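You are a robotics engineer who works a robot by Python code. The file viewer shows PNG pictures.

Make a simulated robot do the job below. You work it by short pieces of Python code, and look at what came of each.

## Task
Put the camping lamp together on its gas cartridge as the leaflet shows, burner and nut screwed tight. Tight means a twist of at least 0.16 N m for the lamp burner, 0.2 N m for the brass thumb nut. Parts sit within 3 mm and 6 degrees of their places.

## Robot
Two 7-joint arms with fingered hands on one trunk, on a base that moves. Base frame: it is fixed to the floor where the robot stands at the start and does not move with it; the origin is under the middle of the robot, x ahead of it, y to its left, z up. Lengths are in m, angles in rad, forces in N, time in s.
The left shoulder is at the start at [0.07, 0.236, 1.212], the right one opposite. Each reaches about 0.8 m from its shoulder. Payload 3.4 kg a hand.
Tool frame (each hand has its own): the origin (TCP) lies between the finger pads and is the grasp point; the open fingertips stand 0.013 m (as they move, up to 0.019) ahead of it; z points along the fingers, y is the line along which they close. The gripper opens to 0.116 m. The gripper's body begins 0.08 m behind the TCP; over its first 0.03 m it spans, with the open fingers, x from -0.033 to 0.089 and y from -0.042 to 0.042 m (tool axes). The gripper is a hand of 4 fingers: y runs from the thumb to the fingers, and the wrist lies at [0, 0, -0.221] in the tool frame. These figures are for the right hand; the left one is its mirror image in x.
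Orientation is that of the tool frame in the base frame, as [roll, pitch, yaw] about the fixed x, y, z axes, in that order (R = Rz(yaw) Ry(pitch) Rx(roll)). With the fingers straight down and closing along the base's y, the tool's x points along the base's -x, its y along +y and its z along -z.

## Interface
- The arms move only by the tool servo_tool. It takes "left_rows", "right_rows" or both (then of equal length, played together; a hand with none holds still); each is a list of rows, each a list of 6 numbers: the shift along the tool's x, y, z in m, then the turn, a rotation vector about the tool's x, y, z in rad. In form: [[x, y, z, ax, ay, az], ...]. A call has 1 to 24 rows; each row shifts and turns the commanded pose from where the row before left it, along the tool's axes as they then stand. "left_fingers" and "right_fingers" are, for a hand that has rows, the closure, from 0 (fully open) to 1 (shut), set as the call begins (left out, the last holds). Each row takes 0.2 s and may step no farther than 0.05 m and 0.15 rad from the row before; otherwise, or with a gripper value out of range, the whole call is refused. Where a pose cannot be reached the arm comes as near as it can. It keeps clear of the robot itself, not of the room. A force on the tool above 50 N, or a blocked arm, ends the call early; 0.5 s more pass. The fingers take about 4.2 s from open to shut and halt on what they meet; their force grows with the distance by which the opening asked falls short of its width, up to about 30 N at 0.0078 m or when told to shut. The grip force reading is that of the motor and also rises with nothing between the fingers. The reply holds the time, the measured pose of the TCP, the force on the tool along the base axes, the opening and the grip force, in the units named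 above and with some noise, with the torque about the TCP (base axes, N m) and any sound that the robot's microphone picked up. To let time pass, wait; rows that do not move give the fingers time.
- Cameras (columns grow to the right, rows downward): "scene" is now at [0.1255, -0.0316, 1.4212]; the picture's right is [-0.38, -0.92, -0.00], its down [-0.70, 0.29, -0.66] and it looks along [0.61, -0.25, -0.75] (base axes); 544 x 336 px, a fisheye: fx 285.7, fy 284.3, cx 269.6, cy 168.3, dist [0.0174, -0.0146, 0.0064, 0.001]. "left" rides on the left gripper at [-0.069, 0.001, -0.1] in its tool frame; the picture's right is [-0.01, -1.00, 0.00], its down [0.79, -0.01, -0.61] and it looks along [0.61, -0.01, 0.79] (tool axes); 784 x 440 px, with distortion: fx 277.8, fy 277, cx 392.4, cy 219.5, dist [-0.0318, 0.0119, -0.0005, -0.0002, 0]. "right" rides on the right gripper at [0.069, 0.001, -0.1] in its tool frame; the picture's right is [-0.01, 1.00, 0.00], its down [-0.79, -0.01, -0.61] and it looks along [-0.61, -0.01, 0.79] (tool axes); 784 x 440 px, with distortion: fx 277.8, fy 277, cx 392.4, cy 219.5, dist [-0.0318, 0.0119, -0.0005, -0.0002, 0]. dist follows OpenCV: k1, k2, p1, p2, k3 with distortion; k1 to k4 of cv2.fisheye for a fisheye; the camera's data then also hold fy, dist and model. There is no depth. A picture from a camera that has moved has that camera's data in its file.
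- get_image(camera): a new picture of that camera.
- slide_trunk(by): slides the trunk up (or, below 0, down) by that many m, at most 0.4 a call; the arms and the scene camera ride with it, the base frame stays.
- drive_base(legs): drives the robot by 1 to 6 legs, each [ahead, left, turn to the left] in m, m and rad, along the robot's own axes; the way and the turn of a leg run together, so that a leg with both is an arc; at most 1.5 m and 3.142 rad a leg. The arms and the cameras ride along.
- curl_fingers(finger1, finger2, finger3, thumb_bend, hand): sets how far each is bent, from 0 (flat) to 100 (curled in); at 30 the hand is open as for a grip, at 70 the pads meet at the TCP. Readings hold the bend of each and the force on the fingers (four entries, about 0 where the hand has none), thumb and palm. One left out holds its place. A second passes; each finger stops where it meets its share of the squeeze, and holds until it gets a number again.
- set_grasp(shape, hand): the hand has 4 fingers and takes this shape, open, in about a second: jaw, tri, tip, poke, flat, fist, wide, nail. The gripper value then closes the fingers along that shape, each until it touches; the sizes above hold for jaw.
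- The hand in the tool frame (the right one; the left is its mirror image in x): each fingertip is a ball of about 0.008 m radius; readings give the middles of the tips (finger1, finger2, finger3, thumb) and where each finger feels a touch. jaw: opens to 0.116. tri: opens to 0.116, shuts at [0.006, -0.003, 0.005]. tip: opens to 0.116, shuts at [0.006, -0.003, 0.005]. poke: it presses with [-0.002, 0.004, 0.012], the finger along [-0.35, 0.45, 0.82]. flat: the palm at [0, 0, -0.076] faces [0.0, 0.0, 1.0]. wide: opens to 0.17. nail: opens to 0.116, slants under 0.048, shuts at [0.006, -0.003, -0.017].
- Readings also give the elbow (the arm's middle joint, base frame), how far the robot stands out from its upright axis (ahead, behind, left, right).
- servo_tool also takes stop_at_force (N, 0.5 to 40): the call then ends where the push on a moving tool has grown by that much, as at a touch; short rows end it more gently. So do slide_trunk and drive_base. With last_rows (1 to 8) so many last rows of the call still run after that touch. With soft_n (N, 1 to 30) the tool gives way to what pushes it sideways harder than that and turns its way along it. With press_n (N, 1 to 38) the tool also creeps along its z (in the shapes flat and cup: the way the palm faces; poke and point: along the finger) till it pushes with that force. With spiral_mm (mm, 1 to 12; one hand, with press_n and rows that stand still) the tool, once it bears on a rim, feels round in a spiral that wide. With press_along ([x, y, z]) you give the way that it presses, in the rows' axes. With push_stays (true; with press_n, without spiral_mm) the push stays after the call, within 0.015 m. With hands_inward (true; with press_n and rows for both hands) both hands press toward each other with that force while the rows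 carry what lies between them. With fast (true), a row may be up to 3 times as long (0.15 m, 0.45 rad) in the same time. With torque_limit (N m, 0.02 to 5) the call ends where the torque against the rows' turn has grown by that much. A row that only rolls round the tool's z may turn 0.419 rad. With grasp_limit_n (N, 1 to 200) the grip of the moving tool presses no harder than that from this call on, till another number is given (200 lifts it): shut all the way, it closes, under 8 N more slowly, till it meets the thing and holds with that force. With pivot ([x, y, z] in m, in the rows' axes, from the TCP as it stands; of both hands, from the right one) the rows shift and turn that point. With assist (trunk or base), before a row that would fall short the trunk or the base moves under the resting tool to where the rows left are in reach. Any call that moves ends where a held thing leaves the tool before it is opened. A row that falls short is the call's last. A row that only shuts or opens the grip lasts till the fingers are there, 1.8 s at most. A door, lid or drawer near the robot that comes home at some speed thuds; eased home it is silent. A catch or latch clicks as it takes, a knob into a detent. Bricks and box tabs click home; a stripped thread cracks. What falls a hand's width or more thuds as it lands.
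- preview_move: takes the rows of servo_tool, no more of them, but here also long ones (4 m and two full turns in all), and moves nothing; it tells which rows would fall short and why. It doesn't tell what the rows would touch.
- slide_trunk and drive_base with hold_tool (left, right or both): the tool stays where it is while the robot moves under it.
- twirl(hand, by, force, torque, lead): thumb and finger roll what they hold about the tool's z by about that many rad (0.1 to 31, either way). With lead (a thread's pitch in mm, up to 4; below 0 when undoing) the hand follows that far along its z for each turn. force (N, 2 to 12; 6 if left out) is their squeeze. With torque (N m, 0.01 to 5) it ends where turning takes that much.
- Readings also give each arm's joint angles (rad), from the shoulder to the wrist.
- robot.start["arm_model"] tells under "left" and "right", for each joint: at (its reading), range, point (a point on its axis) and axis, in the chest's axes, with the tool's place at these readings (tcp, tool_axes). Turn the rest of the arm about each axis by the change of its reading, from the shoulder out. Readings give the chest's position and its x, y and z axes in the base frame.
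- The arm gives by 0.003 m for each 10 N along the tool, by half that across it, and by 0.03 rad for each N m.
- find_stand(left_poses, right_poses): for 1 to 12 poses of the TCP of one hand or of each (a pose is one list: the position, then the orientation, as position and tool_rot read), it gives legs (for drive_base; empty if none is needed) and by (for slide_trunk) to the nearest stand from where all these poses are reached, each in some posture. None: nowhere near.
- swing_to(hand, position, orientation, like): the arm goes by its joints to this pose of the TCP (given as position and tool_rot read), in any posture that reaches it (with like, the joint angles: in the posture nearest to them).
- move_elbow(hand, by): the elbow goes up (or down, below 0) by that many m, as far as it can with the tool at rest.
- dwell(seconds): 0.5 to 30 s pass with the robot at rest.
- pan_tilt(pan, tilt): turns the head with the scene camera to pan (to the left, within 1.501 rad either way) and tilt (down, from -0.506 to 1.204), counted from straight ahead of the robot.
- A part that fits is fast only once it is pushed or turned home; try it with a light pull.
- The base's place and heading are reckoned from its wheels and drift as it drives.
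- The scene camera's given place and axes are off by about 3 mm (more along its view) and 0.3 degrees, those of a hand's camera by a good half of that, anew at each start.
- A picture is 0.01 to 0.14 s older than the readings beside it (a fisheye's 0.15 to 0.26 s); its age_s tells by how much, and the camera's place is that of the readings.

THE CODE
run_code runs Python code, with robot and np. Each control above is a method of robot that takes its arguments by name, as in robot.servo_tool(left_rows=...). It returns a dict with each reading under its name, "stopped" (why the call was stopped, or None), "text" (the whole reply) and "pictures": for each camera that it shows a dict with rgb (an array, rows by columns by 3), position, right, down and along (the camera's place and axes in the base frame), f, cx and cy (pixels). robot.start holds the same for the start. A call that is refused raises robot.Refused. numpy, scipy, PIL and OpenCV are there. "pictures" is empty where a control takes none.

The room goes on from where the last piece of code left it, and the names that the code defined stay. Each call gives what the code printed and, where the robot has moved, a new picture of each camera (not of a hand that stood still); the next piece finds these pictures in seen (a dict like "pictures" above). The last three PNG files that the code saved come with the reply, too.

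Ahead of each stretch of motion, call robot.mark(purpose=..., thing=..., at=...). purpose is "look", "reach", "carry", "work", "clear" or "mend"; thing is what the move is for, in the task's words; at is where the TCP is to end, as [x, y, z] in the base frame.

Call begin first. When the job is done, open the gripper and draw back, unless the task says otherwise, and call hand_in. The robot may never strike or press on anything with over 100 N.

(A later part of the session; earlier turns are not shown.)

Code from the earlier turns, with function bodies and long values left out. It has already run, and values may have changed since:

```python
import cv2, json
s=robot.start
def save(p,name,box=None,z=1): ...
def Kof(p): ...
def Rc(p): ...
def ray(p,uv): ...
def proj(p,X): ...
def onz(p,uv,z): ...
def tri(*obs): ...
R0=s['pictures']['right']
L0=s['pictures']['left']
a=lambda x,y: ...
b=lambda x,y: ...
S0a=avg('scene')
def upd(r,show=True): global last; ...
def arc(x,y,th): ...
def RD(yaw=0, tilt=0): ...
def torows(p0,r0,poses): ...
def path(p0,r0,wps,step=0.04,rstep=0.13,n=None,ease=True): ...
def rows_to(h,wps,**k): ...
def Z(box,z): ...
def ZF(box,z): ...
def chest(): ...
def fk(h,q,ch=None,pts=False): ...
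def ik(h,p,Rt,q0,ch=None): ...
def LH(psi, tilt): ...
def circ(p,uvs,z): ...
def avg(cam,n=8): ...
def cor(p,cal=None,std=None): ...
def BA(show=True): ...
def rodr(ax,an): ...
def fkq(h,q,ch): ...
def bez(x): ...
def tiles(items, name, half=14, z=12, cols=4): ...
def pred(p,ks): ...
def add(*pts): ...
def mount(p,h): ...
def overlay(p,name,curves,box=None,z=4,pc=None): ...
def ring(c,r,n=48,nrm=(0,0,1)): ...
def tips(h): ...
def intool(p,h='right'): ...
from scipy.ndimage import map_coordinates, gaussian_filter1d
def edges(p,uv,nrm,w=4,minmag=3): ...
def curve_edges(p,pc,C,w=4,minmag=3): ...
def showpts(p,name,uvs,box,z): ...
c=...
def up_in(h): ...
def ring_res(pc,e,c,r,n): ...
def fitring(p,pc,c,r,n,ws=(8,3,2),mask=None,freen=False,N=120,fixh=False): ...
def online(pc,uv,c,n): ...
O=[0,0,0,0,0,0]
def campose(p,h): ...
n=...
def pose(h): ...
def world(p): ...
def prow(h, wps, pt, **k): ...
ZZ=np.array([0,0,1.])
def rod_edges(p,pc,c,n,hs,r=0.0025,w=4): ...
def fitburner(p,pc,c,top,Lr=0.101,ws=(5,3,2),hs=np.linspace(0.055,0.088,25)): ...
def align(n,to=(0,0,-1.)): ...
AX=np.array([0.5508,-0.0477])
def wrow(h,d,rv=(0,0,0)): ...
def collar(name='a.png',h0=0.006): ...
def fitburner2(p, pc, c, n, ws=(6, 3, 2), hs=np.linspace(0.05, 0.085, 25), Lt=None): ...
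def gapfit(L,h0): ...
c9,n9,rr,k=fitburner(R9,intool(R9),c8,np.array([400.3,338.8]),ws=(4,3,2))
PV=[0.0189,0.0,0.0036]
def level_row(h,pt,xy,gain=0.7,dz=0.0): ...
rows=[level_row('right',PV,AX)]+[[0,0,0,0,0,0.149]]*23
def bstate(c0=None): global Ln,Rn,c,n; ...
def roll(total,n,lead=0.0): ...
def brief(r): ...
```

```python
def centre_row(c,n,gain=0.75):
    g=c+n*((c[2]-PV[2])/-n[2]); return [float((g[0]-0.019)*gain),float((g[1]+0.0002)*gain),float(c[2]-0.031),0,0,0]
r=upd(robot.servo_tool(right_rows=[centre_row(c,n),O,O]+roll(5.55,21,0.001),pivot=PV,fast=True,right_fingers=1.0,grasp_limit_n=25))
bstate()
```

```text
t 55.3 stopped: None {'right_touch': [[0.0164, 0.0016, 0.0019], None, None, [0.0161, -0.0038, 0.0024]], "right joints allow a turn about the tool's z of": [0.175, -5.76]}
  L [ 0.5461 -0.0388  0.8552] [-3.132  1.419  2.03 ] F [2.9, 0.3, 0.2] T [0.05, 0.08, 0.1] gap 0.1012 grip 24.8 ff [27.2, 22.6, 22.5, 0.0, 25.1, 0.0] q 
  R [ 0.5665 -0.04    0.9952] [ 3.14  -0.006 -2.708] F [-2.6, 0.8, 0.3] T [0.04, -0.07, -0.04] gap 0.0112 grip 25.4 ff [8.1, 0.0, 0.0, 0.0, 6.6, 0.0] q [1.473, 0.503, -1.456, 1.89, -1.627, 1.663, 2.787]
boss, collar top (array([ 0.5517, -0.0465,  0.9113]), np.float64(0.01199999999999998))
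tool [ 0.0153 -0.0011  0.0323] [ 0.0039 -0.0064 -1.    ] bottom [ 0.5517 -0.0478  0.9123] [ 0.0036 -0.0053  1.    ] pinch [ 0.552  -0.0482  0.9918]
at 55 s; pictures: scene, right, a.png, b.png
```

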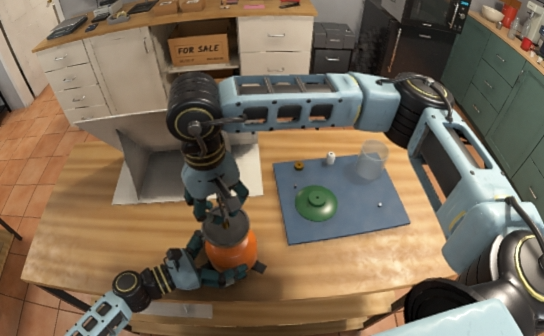

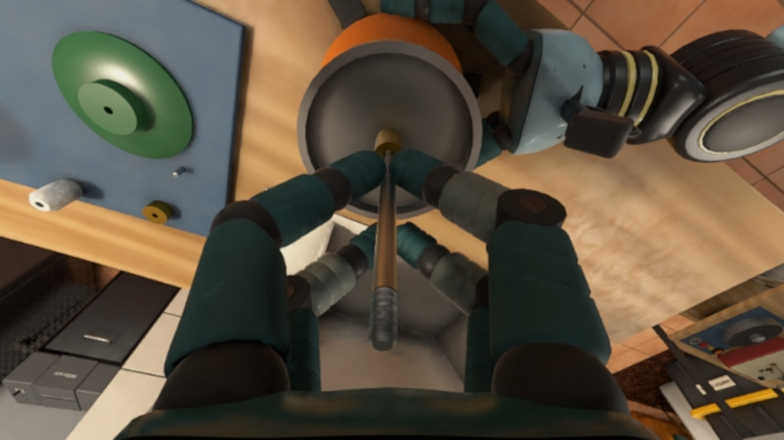

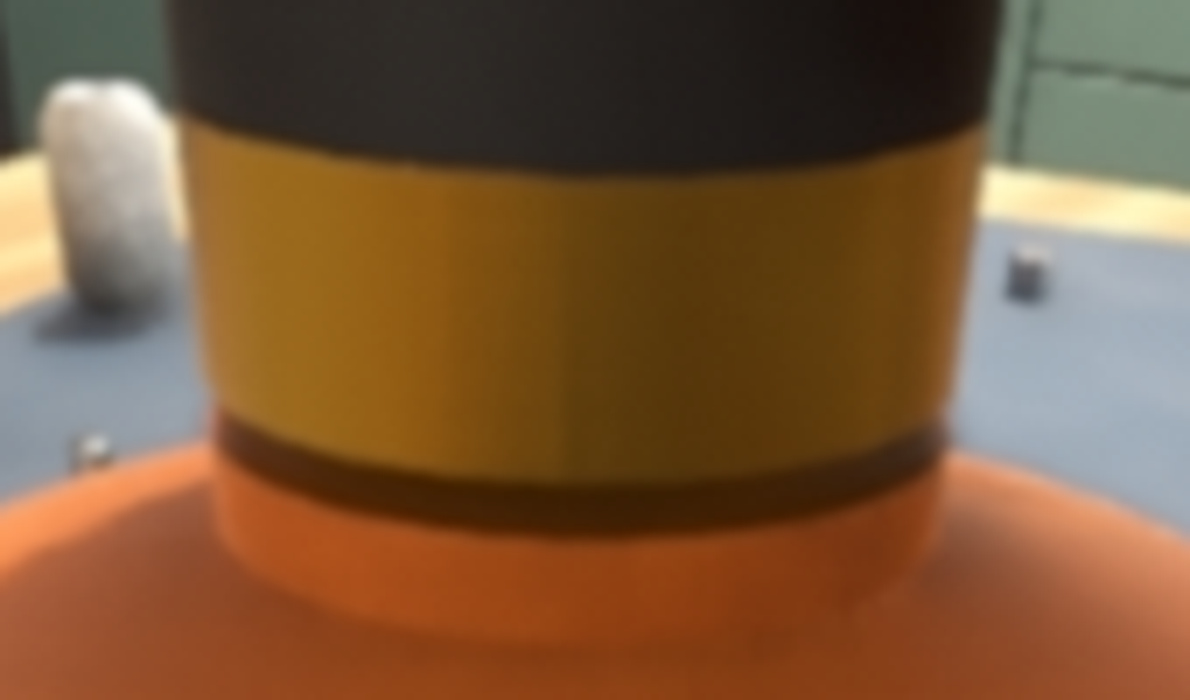

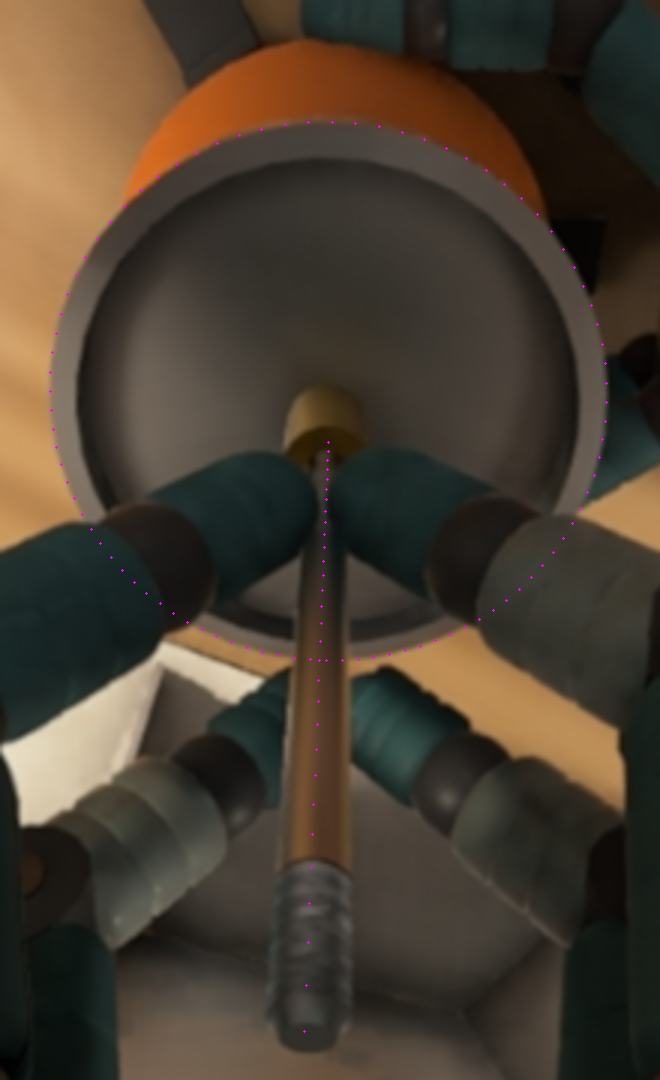

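```python
print(r['text'])
im=np.hstack([L11['rgb'][0:400,240:550],Ln['rgb'][0:400,240:550]]); save(im,'a.png',None,2.5)
Sn=avg('scene'); save(Sn,'b.png',(170,170,290,290),9)
```

```text
time_s: 55.3
left_position: [0.5461, -0.0388, 0.8552]
left_tool_rot: [-3.132, 1.419, 2.03]
left_contact_force: [2.9, 0.3, 0.2]
left_wrist_torque: [0.05, 0.08, 0.1]
left_finger_gap: 0.1012
left_grip_force: 24.8
left_shape: wide
left_bend: [34.0, 35.0, 37.0, 36.0]
left_finger forces: [27.2, 22.6, 22.5, 0.0, 25.1, 0.0]
left_fingertips: [[-0.0192, 0.0603, 0.0049], [0.019, 0.0594, 0.005], [0.0189, -0.0568, 0.0054], [-0.0184, -0.0573, 0.0052]]
left_touch: [[-0.0191, 0.0555, 0.0018], [0.0181, 0.0555, 0.0054], [0.0191, -0.0511, 0.0038], [-0.0188, -0.0517, 0.0019]]
left_joint angles: [0.283, 0.623, -1.0, 1.653, 2.3, -0.538, -0.253]
left_elbow: [0.2016, 0.3058, 0.9925]
right_position: [0.5665, -0.04, 0.9952]
right_tool_rot: [3.14, -0.006, -2.708]
right_contact_force: [-2.6, 0.8, 0.3]
right_wrist_torque: [0.04, -0.07, -0.04]
right_finger_gap: 0.0112
right_grip_force: 25.4
right_shape: tip
right_bend: [71.0, 72.0, 72.0, 66.0]
right_finger forces: [8.1, 0.0, 0.0, 0.0, 6.6, 0.0]
right_fingertips: [[0.0188, 0.0061, 0.0021], [-0.0191, 0.0066, 0.002], [-0.0191, -0.0045, 0.0013], [0.0178, -0.0095, 0.001]]
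right_touch: [[0.0164, 0.0016, 0.0019], -, -, [0.0161, -0.0038, 0.0024]]
right_joint angles: [1.473, 0.503, -1.456, 1.89, -1.627, 1.663, 2.787]
right_elbow: [0.5594, -0.3456, 1.192]
right joints allow a turn about the tool's z of: [0.175, -5.76]
trunk travel left (down, up): [-0.721, 0.219]
robot x, y, heading: [0.1584, -0.1019, 0.265]
stands out: [0.463, 0.263, 0.453, 0.402]
chest position: [0.1599, -0.0973, 1.214]
chest axes: [[0.9641, 0.2654, -0.0028], [-0.2654, 0.9641, -0.0004], [0.0025, 0.0011, 1.0]]
head pan, tilt: [-0.391, 0.852]
Traceback (most recent call last):
  File "code42", line 3, in <module>
    im=np.hstack([L11['rgb'][0:400,240:550],Ln['rgb'][0:400,240:550]]); save(im,'a.png',None,2.5)
                  ^^^
NameError: name 'L11' is not defined
at 55 s; pictures: none, as the robot has not moved
```

```python
Lprev=Ln
robot.mark(purpose='work',thing='lamp burner',at=[0.537,-0.06,0.995])
r=upd(robot.servo_tool(right_rows=[O,[-0.001,-0.0003,0,0,0,0]]+roll(-3.5,10),pivot=PV,fast=True,right_fingers=0.86))
bstate(); print(r['trunk travel left (down, up)'])
```

```text
t 58.8 stopped: None {"right joints allow a turn about the tool's z of": [3.665, -2.269]}
  L [ 0.5459 -0.0386  0.8551] [-3.133  1.419  2.026] F [2.1, 2.1, 0.5] T [0.01, 0.04, 0.04] gap 0.1012 grip 25.2 ff [26.3, 22.9, 22.2, 0.0, 25.3, 0.0] q 
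  R [ 0.5404 -0.0618  0.9972] [3.14  0.002 0.791] F [0.2, 0.5, 0.7] T [0.01, -0.01, 0.0] gap 0.0162 grip 0.0 ff [0.0, 0.0, 0.1, 0.1, 0.0, 0.1] q [1.508, 0.586, -1.494, 2.047, -1.599, 1.632, -0.634]
boss, collar top (array([ 0.5518, -0.0468,  0.9109]), np.float64(0.012099999999999979))
tool [ 0.0205 -0.001   0.0322] [-0.0124  0.0006 -0.9999] bottom [ 0.5512 -0.0467  0.9125] [-0.0048 -0.0076  1.    ] pinch [ 0.5508 -0.0473  0.992 ]
[-0.721, 0.219]
at 59 s; pictures: scene, right, a.png, b.png
```

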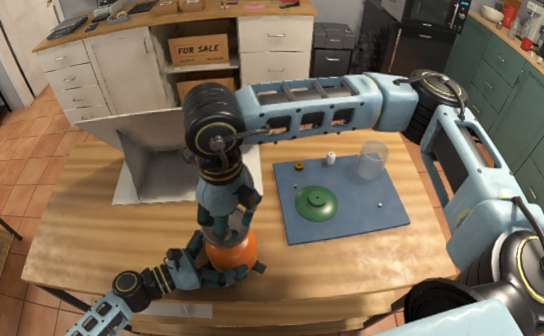

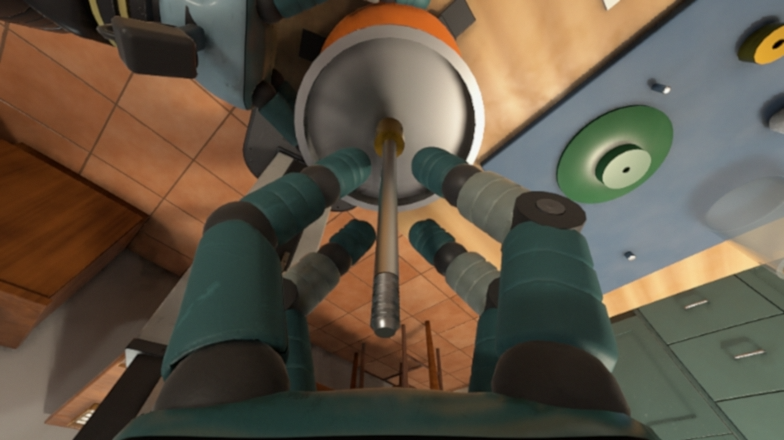

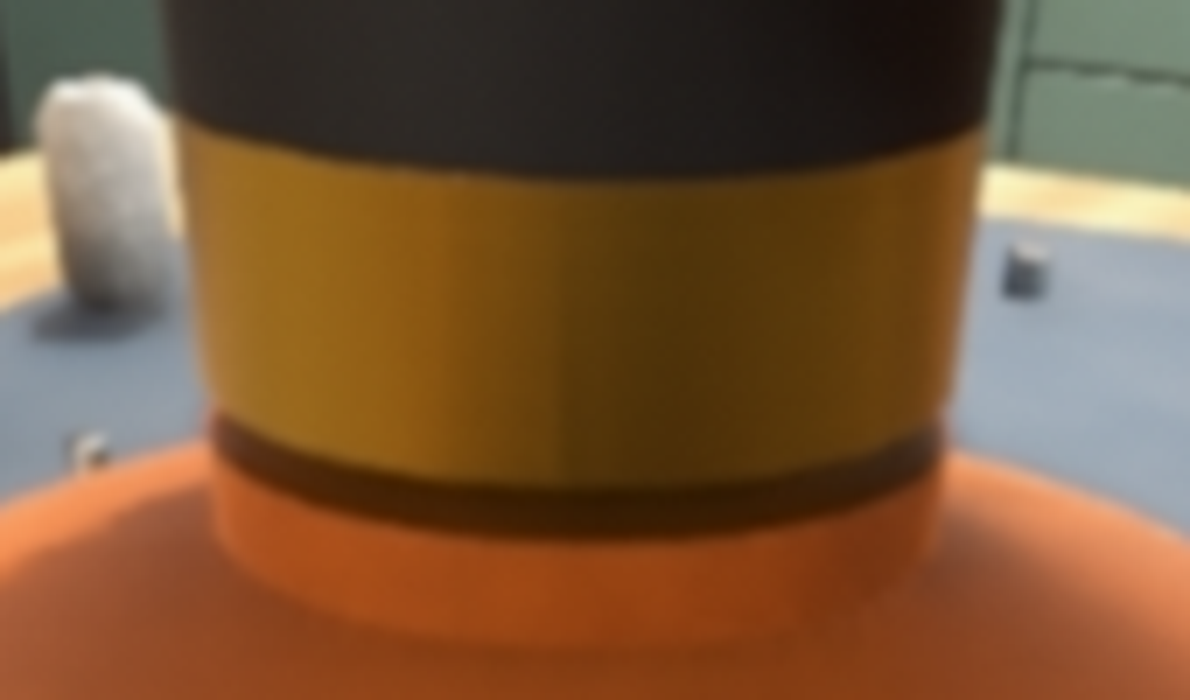

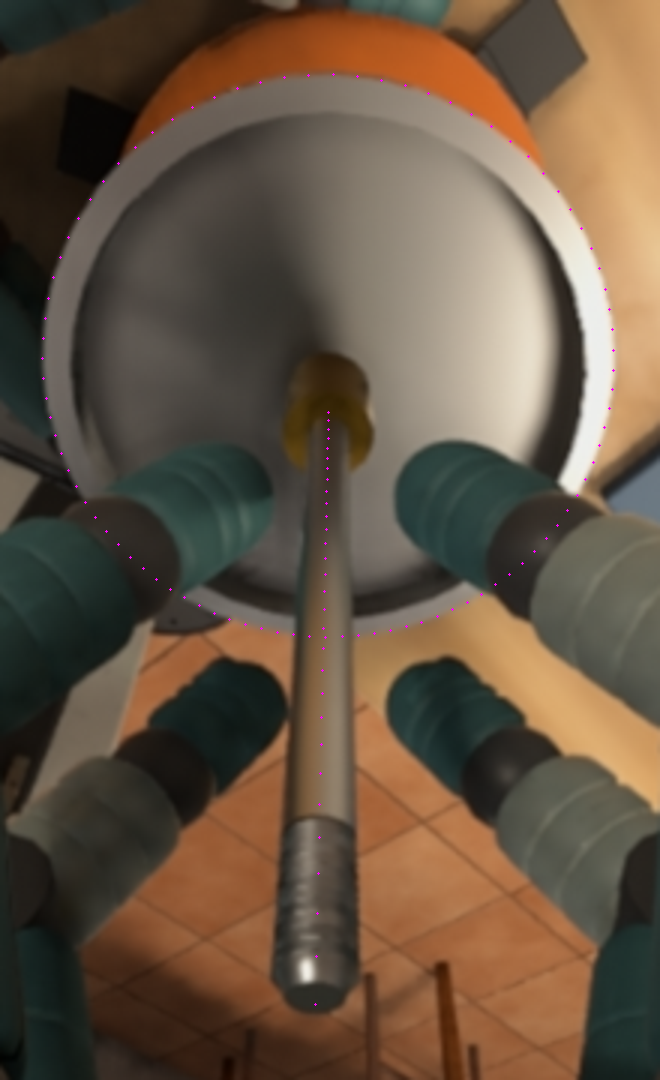

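```python
r=upd(robot.servo_tool(right_rows=[[0.0006,-0.0005,0.0,0,0,0],O,O],right_fingers=1.0,grasp_limit_n=30)); print(r['right_fingertips'])
bstate()
if min(r['right_finger forces'][0],r['right_finger forces'][4])>15:
    r=upd(robot.servo_tool(right_rows=[[0,0,0,0,0,0.149]]*9,pivot=PV,press_n=3,torque_limit=0.14)); print(r['right_fingertips'])
    bstate()
```

```text
t 60.3 stopped: None {'left_mean force': [2.17, 0.97, -0.28], 'right_mean force': [-2.56, -0.61, -0.09], 'right_touch': [[0.0188, 0.0022, 0.0036], None, None, [0.0189, -0.0035, 0.0039]], "right joints allow a turn about the tool's z of": [3.665, -2.269]}
  L [ 0.5458 -0.0386  0.8552] [-3.121  1.419  2.037] F [3.0, 0.7, -0.8] T [-0.11, 0.07, 0.04] gap 0.1022 grip 24.6 ff [26.3, 22.7, 21.8, 0.0, 25.4, 0.0] q 
  R [ 0.5393 -0.0599  0.9953] [-3.142  0.005  0.791] F [-1.6, -0.5, -0.4] T [-0.06, 0.05, 0.02] gap 0.0011 grip 29.9 ff [27.7, 0.0, 0.0, 0.0, 28.9, 0.1] q [1.508, 0.579, -1.496, 2.042, -1.599, 1.634, -0.634]
[[0.0188, 0.0078, 0.0039], [-0.0188, 0.005, 0.0033], [-0.0192, -0.0038, 0.0049], [0.0189, -0.0071, 0.0031]]
boss, collar top (array([ 0.5526, -0.0463,  0.9099]), np.float64(0.012149999999999979))
tool [0.0205 0.0002 0.0318] [-0.0084  0.0016 -1.    ] bottom [ 0.5521 -0.0464  0.9127] [-0.0013 -0.0029  1.    ] pinch [ 0.552  -0.0467  0.9922]
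t 62.8 stopped: None {'right_touch': [[0.0199, 0.0033, 0.0041], None, None, [0.0201, -0.0023, 0.0029]], "right joints allow a turn about the tool's z of": [2.269, -3.665]}
  L [ 0.5457 -0.039   0.8553] [-3.133  1.419  2.025] F [2.6, -0.7, 0.4] T [0.02, 0.1, 0.05] gap 0.1023 grip 24.8 ff [26.2, 23.0, 21.7, 0.1, 25.6, 0.1] q 
  R [ 0.5348 -0.0364  0.9938] [ 3.137  0.007 -0.545] F [-3.1, 1.3, 2.6] T [-0.06, -0.02, 0.04] gap 0.0011 grip 29.6 ff [27.7, 0.0, 0.1, 0.0, 27.6, 0.0] q [1.484, 0.49, -1.477, 1.976, -1.616, 1.649, 0.723]
[[0.0188, 0.0072, 0.0046], [-0.0188, 0.005, 0.0033], [-0.0192, -0.0038, 0.0049], [0.0189, -0.0071, 0.003]]
boss, collar top (array([ 0.5523, -0.0466,  0.9103]), np.float64(0.01189999999999998))
tool [ 0.0176 -0.0018  0.0321] [ 0.0783 -0.0026 -0.9969] bottom [ 0.545  -0.0421  0.9128] [ 0.0763 -0.0374  0.9964] pinch [ 0.551  -0.0451  0.992 ]
at 63 s; pictures: scene, right, a.png, b.png
```

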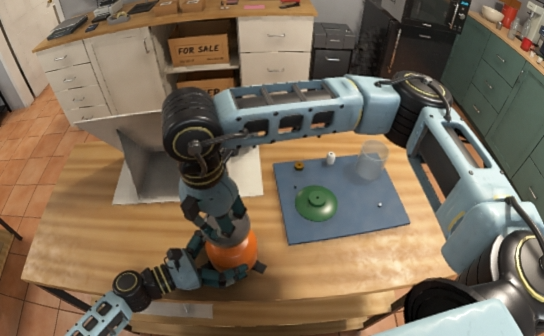

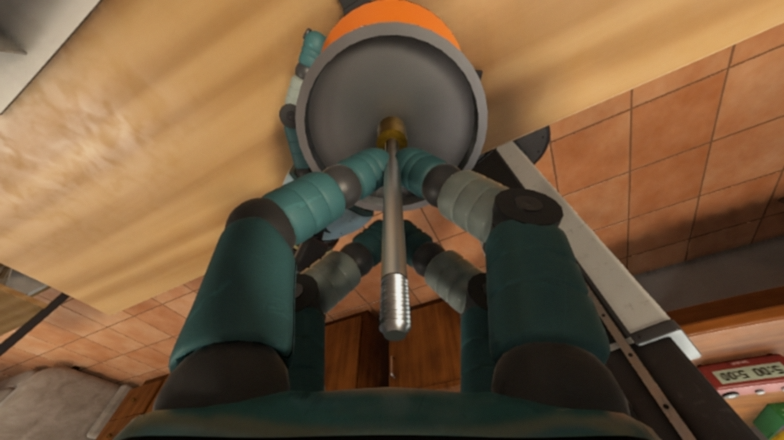

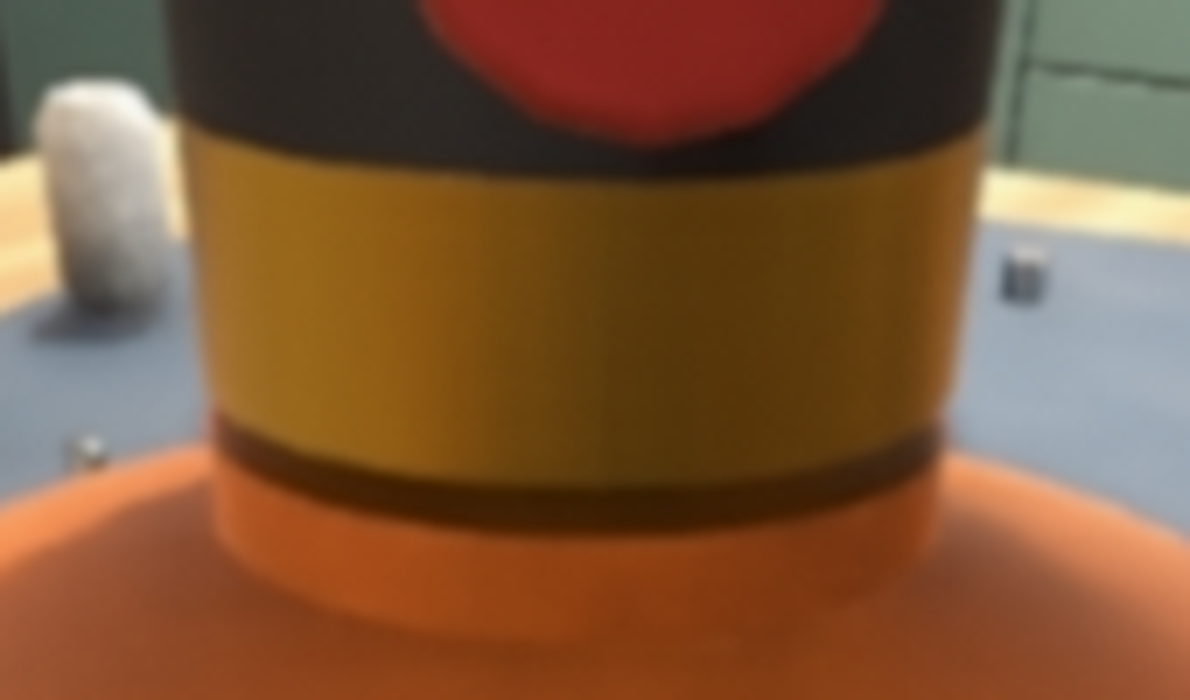

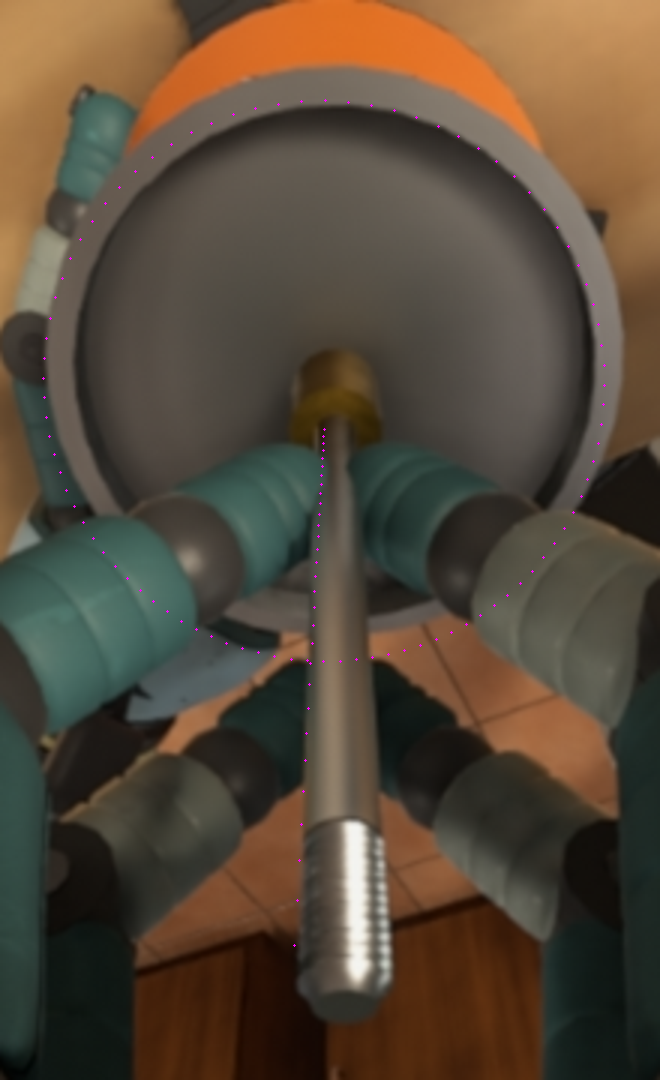

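```python
def ringscore(p,pc,C):
    if 'gm' not in p:
        im=cv2.GaussianBlur(p['rgb'].astype(np.float32),(0,0),0.7); gx=cv2.Sobel(im,-1,1,0);gy=cv2.Sobel(im,-1,0,1); p['gm']=np.sqrt(np.sqrt((gx**2+gy**2).sum(2)))
    uv=proj(pc,C); return map_coordinates(p['gm'],[uv[:,1],uv[:,0]],order=1).mean()
def seek(p,pc,c0,n,radii,span=0.005,dz=0.003,st=0.0007):
    base=np.vstack([ring(np.array(n)*h,r,50,n) for r,h in radii]); best=(-1,None)
    for z in np.arange(-dz,dz+1e-6,0.0015):
        for x in np.arange(-span,span+1e-6,st):
            for y in np.arange(-span,span+1e-6,st):
                cc=np.array(c0)+[x,y,z]; sc=ringscore(p,pc,base+cc)
                if sc>best[0]: best=(sc,cc)
    return best[1]
def bstate(pics=True):
    global c,n,Rn,Ln,gap
    Ln=collar(); B,h=gapfit(Ln,0); gap=h-0.01; print('boss',B,'gap',round(gap*1000,2)); Rn=avg('right'); pc=intool(Rn); up=up_in('right')
    c,n=fitburner2(Rn,pc,seek(Rn,pc,[0.019,0,0.031],up,[(0.045,0),(0.0405,0)]),up,ws=(3,2)); p0,r0=pose('right'); print('tool',c,n,'rim',p0+r0.apply(c),r0.apply(n))
    overlay(Rn,'b.png',[ring(c,.045,90,n),c+np.outer(np.linspace(0,.101,30),n)],(280,0,500,360),2,pc)
bstate()
pv_=[float(c[0]+0.028*n[0]),float(c[1]+0.028*n[1]),0.0036]; print(pv_)
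r=upd(robot.servo_tool(right_rows=[[0,0,0,0,0,0.149]]*14,pivot=pv_,press_n=3,torque_limit=0.14))
bstate()
if r['stopped'] is None:
    r=upd(robot.servo_tool(right_rows=[O,O]+roll(-5.55,14),pivot=pv_,fast=True,right_fingers=0.86))
    bstate()
```

```text
boss [ 0.5524 -0.0468  0.9103] gap 1.95
tool [0.0214 0.0001 0.0312] [-0.0008  0.0086 -1.    ] rim [ 0.5512 -0.0476  0.9655] [ 0.0027 -0.0061  1.    ]
[0.02140845670045696, 0.00035368029474769613, 0.0036]
t 66.3 stopped: None {"right joints allow a turn about the tool's z of": [0.349, -5.585]}
  L [ 0.5467 -0.0387  0.8567] [3.091 1.422 1.966] F [-0.6, -1.8, 2.3] T [0.04, -0.25, 0.1] gap 0.1023 grip 24.6 ff [24.7, 22.3, 21.7, 0.0, 26.7, 0.0] q 
  R [ 0.575  -0.0362  0.9918] [ 3.141 -0.002 -2.638] F [4.3, 4.2, -0.4] T [0.01, -0.02, -0.05] gap 0.0 grip 30.0 ff [0.0, 0.0, 0.0, 0.0, 0.0, 0.0] q [1.438, 0.496, -1.429, 1.861, -1.663, 1.677, 2.688]
boss [ 0.5508 -0.049   0.9113] gap 2.25
tool [0.0238 0.0036 0.0329] [ 0.0124  0.0025 -0.9999] rim [ 0.5523 -0.0469  0.9603] [-0.0115 -0.0046  0.9999]
t 71.6 stopped: None {"right joints allow a turn about the tool's z of": [5.934, 0.0]}
  L [ 0.5469 -0.039   0.855 ] [-3.133  1.422  2.026] F [-0.3, -0.2, -1.4] T [-0.13, -0.04, 0.01] gap 0.1023 grip 25.2 ff [25.1, 21.8, 22.0, 0.0, 26.2, 0.0] q 
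  R [ 0.574  -0.0531  0.9925] [-3.137 -0.002  2.91 ] F [-0.3, -0.1, -0.1] T [0.02, -0.02, -0.02] gap 0.0182 grip 0.3 ff [0.0, 0.1, 0.1, 0.0, 0.0, 0.1] q [1.51, 0.553, -1.503, 1.902, -1.606, 1.627, -2.866]
boss [ 0.5518 -0.0479  0.9102] gap 2.0
tool [0.0231 0.0006 0.0289] [-0.0047 -0.0054 -1.    ] rim [ 0.5523 -0.0484  0.964 ] [ 0.0067 -0.0021  1.    ]
at 72 s; pictures: scene, right, a.png, b.png
```

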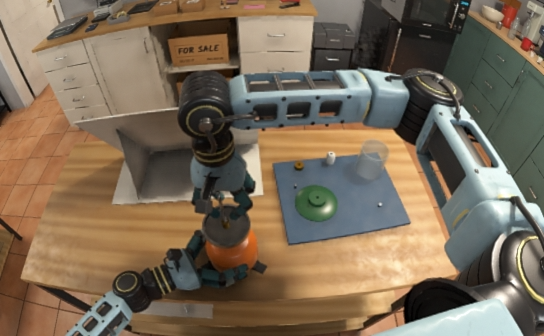

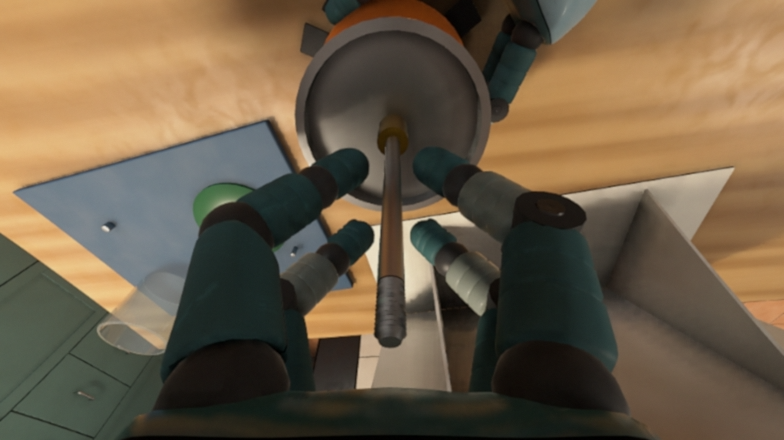

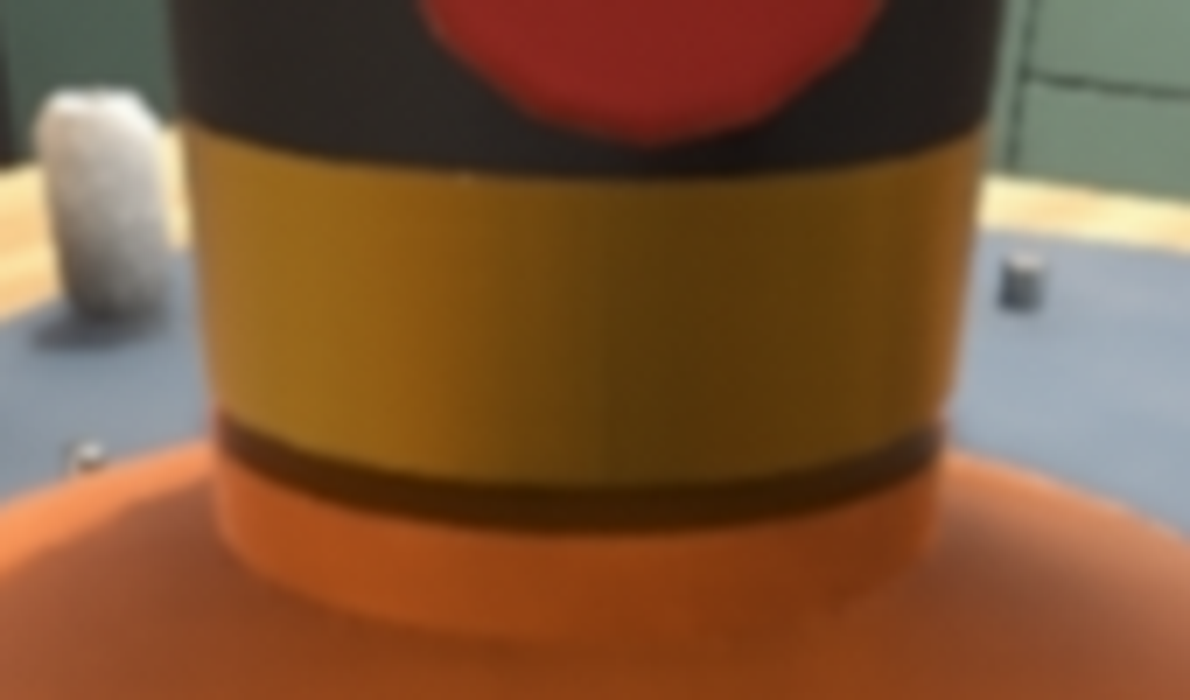

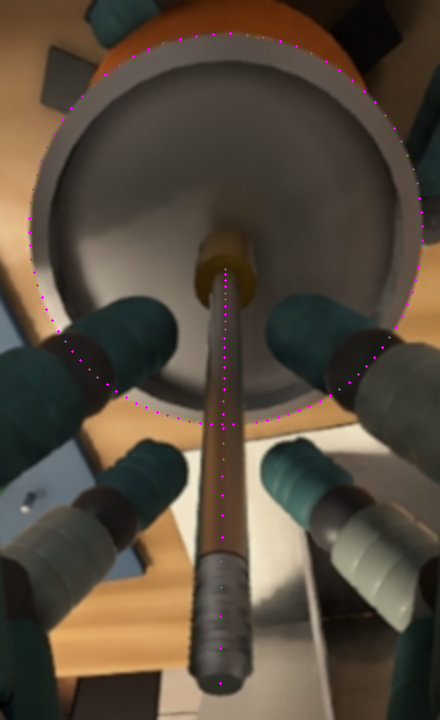

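```python
p0=campose(R0,'right'); Sc=cor(S0a)
def tl(X,pr=p0): return pr[0]+pr[1].apply(X)
grid=[tl([[x,0,z] for z in np.arange(-0.16,-0.05,0.01)]) for x in(-0.033,-0.043,-0.053,-0.063)]
overlay(S0a,'a.png',grid,(350,30,460,130),10)
pl=campose(L0,'left')
overlay(S0a,'b.png',[tl([[x,y,z] for z in np.arange(-0.16,-0.05,0.01)],pl) for x,y in((0.033,0),(0.053,0.02))],(100,40,220,150),9)
Sn=avg('scene'); save(Sn,'c.png',(130,130,290,300),7)
```

```text
at 72 s; pictures: a.png, b.png, c.png
```

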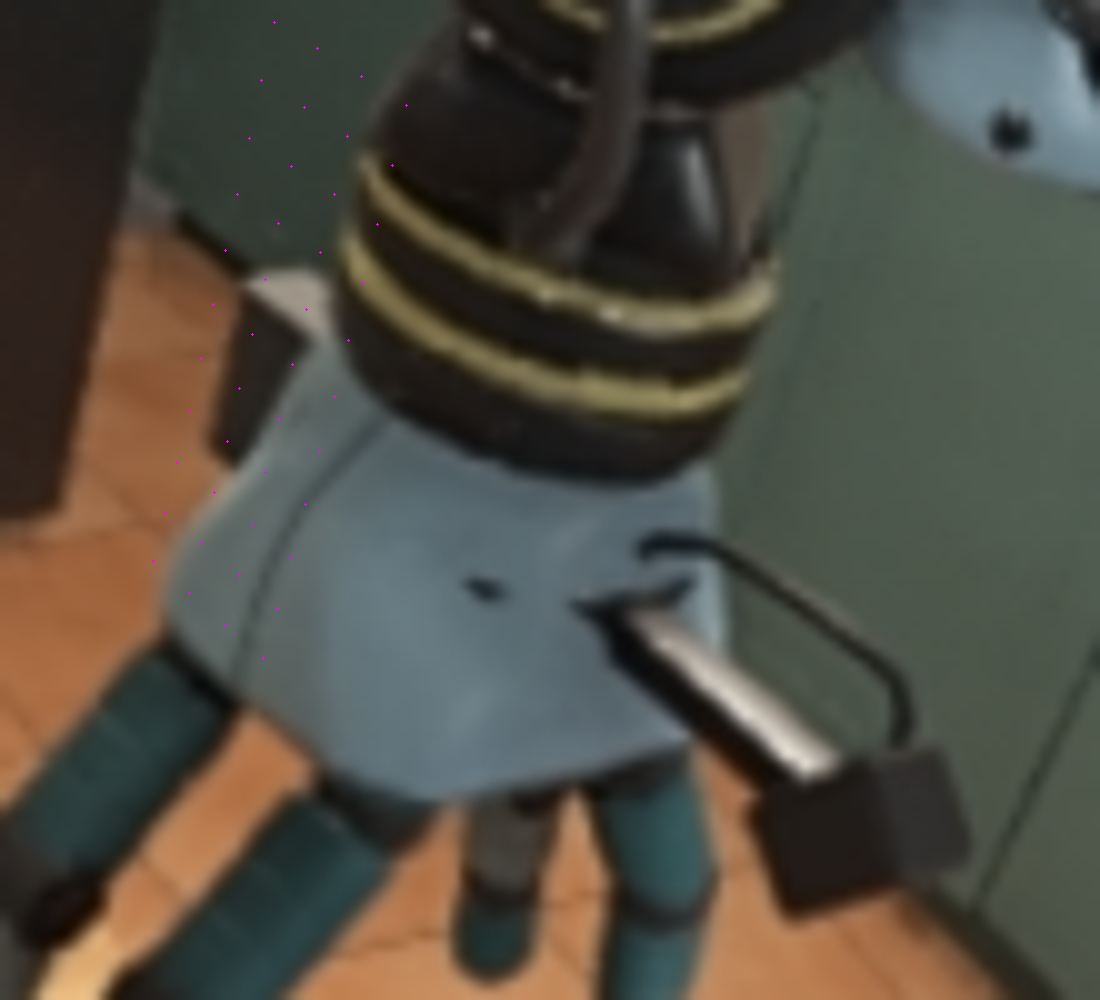

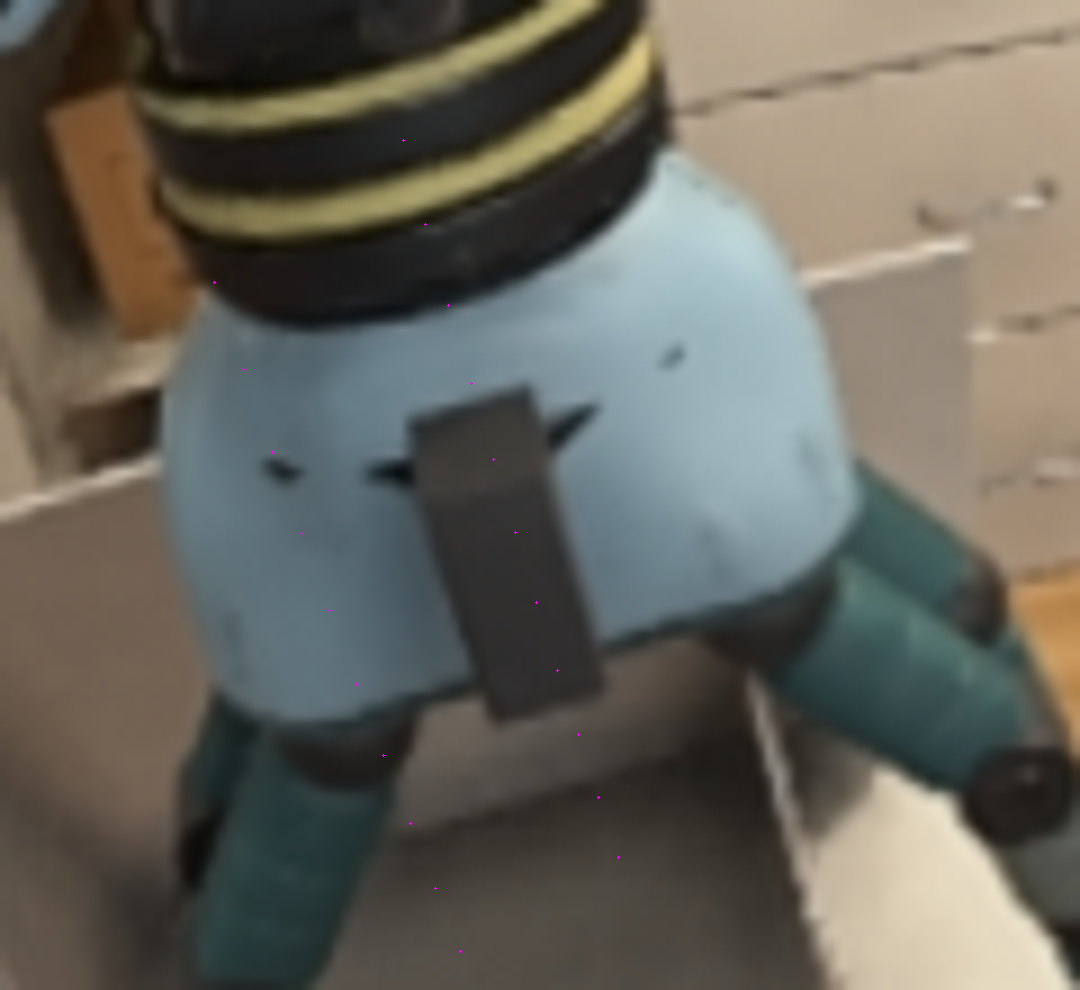

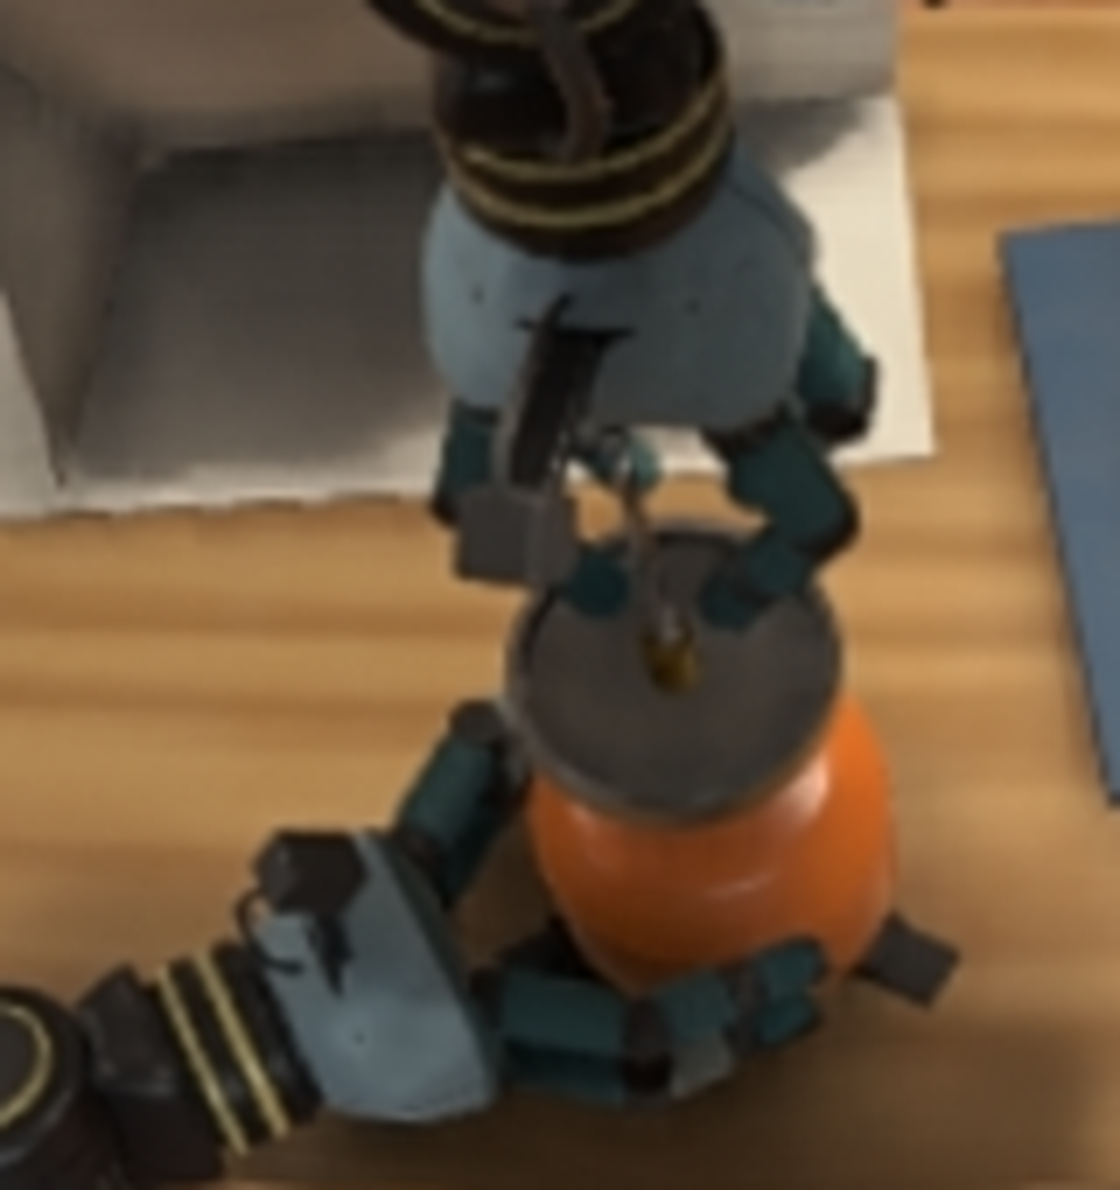

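```python
p0,r0=pose('right'); T0=c+0.101*n; top=p0+r0.apply(T0); print(top,T0)
th=np.radians(25)
T1=np.array([-0.062,0,-0.070]); T2=np.array([-0.019,0,0.005])+0.107*np.array([-np.sin(th),0,-np.cos(th)])
y0=r0.as_euler('xyz')[2]+np.pi; print(y0)
print(RD(0,th).inv().apply(ZZ))
ps=[]
for i in range(1,25):
    u=np.interp(i,[0,1,19,21],[0,0.03,0.96,1]); v=np.interp(i,[0,1,18,20],[0,0.03,0.95,1]); w=np.interp(i,[18,19,23,24],[0,0.1,0.9,1])
    Rk=RD(y0+(2.75-y0)*u,th*v); Tk=T0+(T1-T0)*v+(T2-T1)*w
    ps.append((top-Rk.apply(Tk),Rk))
rows=torows(p0,r0,ps); print(np.abs(np.array(rows)).max(0))
pv=robot.preview_move(right_rows=rows)['text'];print(pv); assert 'every row' in pv
robot.mark(purpose='reach',thing='lamp burner',at=list(map(float,ps[-1][0])))
r=upd(robot.servo_tool(right_rows=rows,fast=True,right_fingers=0.07))
Rn=avg('right'); pc=intool(Rn); up=up_in('right'); p0,r0=pose('right')
cg=seek(Rn,pc,r0.inv().apply(top-0.101*ZZ-p0),up,[(0.045,0),(0.0405,0)]); c,_,e,st=fitring(Rn,pc,cg,0.045,up,ws=(2.5,2)); print(c,st,'band centre',c-0.006*up,r['right_fingertips'])
overlay(Rn,'a.png',[ring(c,.045,90,up)],(200,100,600,400),3,pc)
```

```text
[ 0.553  -0.0487  1.065 ] [ 0.0226  0.0001 -0.0721]
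6.0556238585190485
[-0.4226  0.     -0.9063]
[0.0032 0.0042 0.005  0.0696 0.0236 0.1707]
every row is in reach
right fingertips at the last pose, as now bent (base frame): [[0.579, -0.076, 0.941], [0.547, -0.063, 0.957], [0.56, -0.034, 0.958], [0.592, -0.046, 0.942]]
t 76.7 stopped: None {"right joints allow a turn about the tool's z of": [2.967, -3.142]}
  L [ 0.547  -0.039   0.8551] [-3.121  1.422  2.036] F [-0.2, 0.6, 0.2] T [-0.18, 0.03, 0.04] gap 0.1022 grip 24.9 ff [24.8, 22.2, 21.7, 0.0, 25.8, 0.0] q 
  R [ 0.5725 -0.0569  0.9532] [ 3.138  0.437 -0.393] F [0.2, 0.4, 0.8] T [0.0, 0.01, 0.0] gap 0.1067 grip 0.0 ff [0.0, 0.0, 0.0, 0.1, 0.0, 0.0] q [1.4, 0.628, -1.538, 1.67, -1.281, 1.468, 0.099]
[-0.0226 -0.0014  0.0001] (104, 0.2) band centre [-0.0201 -0.0015  0.0055] [[0.0189, 0.062, 0.0054], [-0.0188, 0.0616, 0.0049], [-0.0195, -0.062, 0.0051], [0.0189, -0.0625, 0.0048]]
at 77 s; pictures: scene, right, a.png
```

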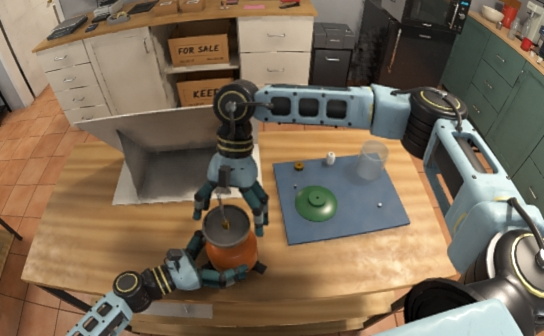

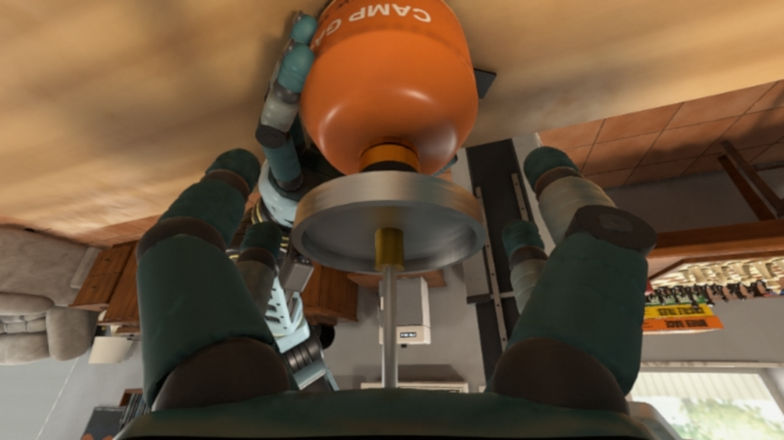

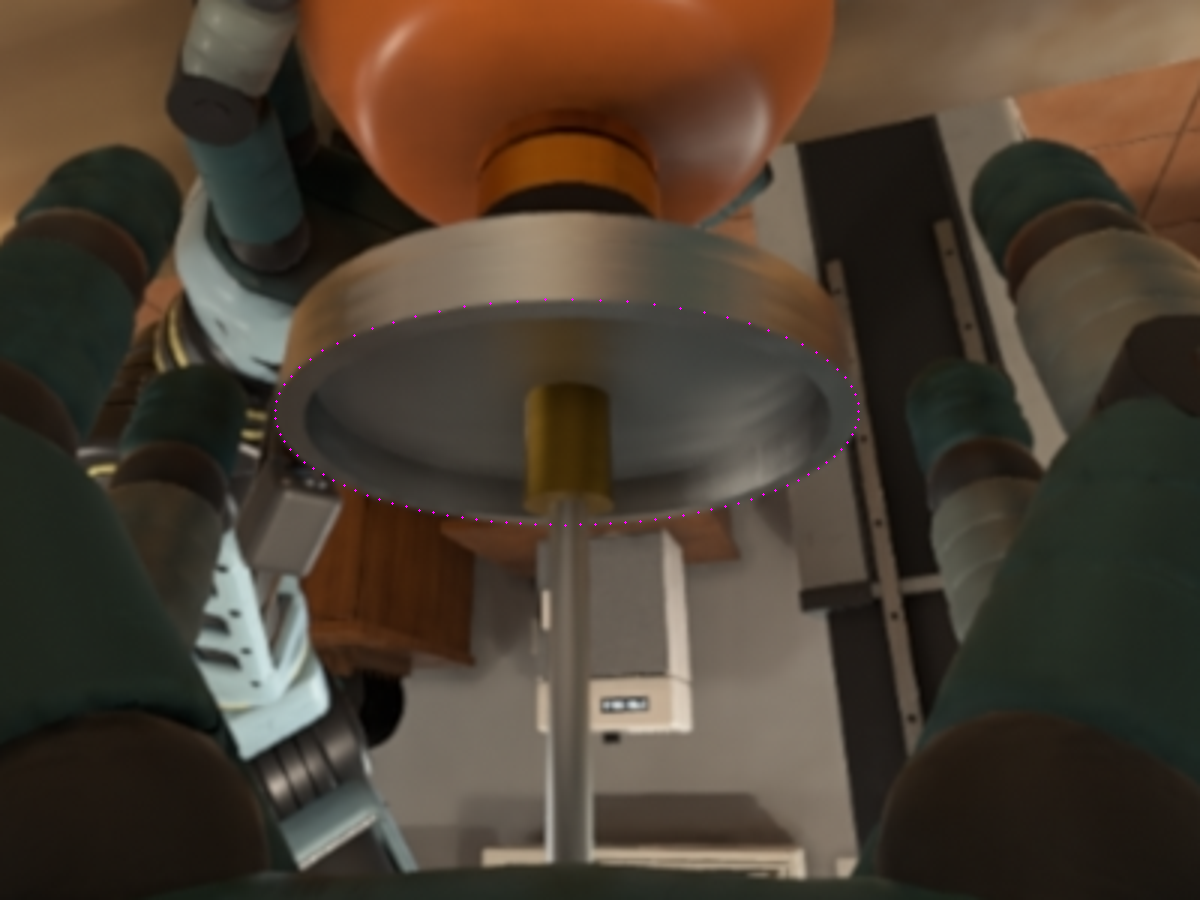

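```python
robot.mark(purpose='work',thing='lamp burner',at=list(map(float,pose('right')[0])))
r=upd(robot.servo_tool(right_rows=[[-0.0005,-0.001,0.0003,0,0,0]]+[O]*6,right_fingers=0.31,grasp_limit_n=22)); print(r['right_fingertips'])
PR=[-0.0195,-0.0003,0.005]
def tz(r,pv):
    p0,r0=pose('right'); d=r0.apply(pv); F=np.array(r.get('right_mean force',r['right_contact_force'])); return round(r['right_wrist_torque'][2]-np.cross(d,F)[2],3),r['left_wrist_torque'][2]
print(tz(r,PR),pose('right')[1].as_euler('xyz'))
def knob(name='a.png'):
    L=collar(name); im=L['rgb'][0:6,300:490].astype(float).mean(0); m=(im[:,0]>im[:,1]*2)&(im[:,0]>70); i=np.where(m)[0]
    return (round(float(i.mean()+300),1),i.min()+300,i.max()+300) if len(i) else None, round((gapfit(L,0)[1]-0.01)*1000,2)
print(knob())
r=upd(robot.servo_tool(right_rows=[wrow('right',[0,0,0],[0,0,-0.01])]*12,pivot=PR,torque_limit=0.2))
print(tz(r,PR),pose('right')[1].as_euler('xyz'),knob())
```

```text
t 78.8 stopped: None {'left_mean force': [-0.05, 0.45, -0.01], 'right_mean force': [-0.35, 0.13, -0.23], 'right_touch': [None, [-0.0183, 0.0452, 0.0039], [-0.0183, -0.045, 0.0045], None], "right joints allow a turn about the tool's z of": [2.967, -3.142]}
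  L [ 0.547  -0.039   0.8551] [-3.121  1.422  2.036] F [-0.5, 0.0, -0.3] T [-0.2, 0.03, 0.07] gap 0.1022 grip 24.4 ff [24.9, 22.1, 21.8, 0.1, 25.7, 0.0] q 
  R [ 0.5709 -0.0558  0.952 ] [ 3.137  0.437 -0.394] F [-1.5, 0.6, -0.5] T [0.02, -0.04, 0.02] gap 0.0803 grip 0.1 ff [0.1, 3.9, 3.7, 0.1, 0.1, 0.0] q [1.4, 0.623, -1.538, 1.665, -1.283, 1.466, 0.099]
[[0.0185, 0.0493, 0.0035], [-0.0188, 0.0518, 0.004], [-0.0186, -0.0513, 0.0045], [0.0187, -0.0484, 0.0052]]
(np.float64(0.02), 0.07) [ 3.1383  0.4389 -0.3915]
((403.5, np.int64(372), np.int64(435)), np.float64(2.0))
t 81.6 stopped: None {'right_touch': [None, [-0.0184, 0.0457, 0.0029], [-0.0187, -0.045, 0.006], None], "right joints allow a turn about the tool's z of": [2.793, -3.142]}
  L [ 0.547  -0.039   0.8549] [-3.138  1.423  2.019] F [1.0, 0.3, -0.2] T [-0.14, -0.05, 0.0] gap 0.1024 grip 25.0 ff [25.0, 22.3, 21.7, 0.1, 25.9, 0.0] q 
  R [ 0.5703 -0.0566  0.9533] [-3.138  0.441 -0.509] F [-0.2, -0.7, 2.3] T [-0.02, -0.01, 0.04] gap 0.0807 grip 0.0 ff [0.1, 9.8, 9.3, 0.0, 0.0, 0.0] q [1.389, 0.675, -1.532, 1.723, -1.292, 1.41, 0.208]
(np.float64(0.026), 0.0) [-3.1343  0.4453 -0.5061] ((384.0, np.int64(353), np.int64(415)), np.float64(2.0))
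at 82 s; pictures: scene, right, a.png
```

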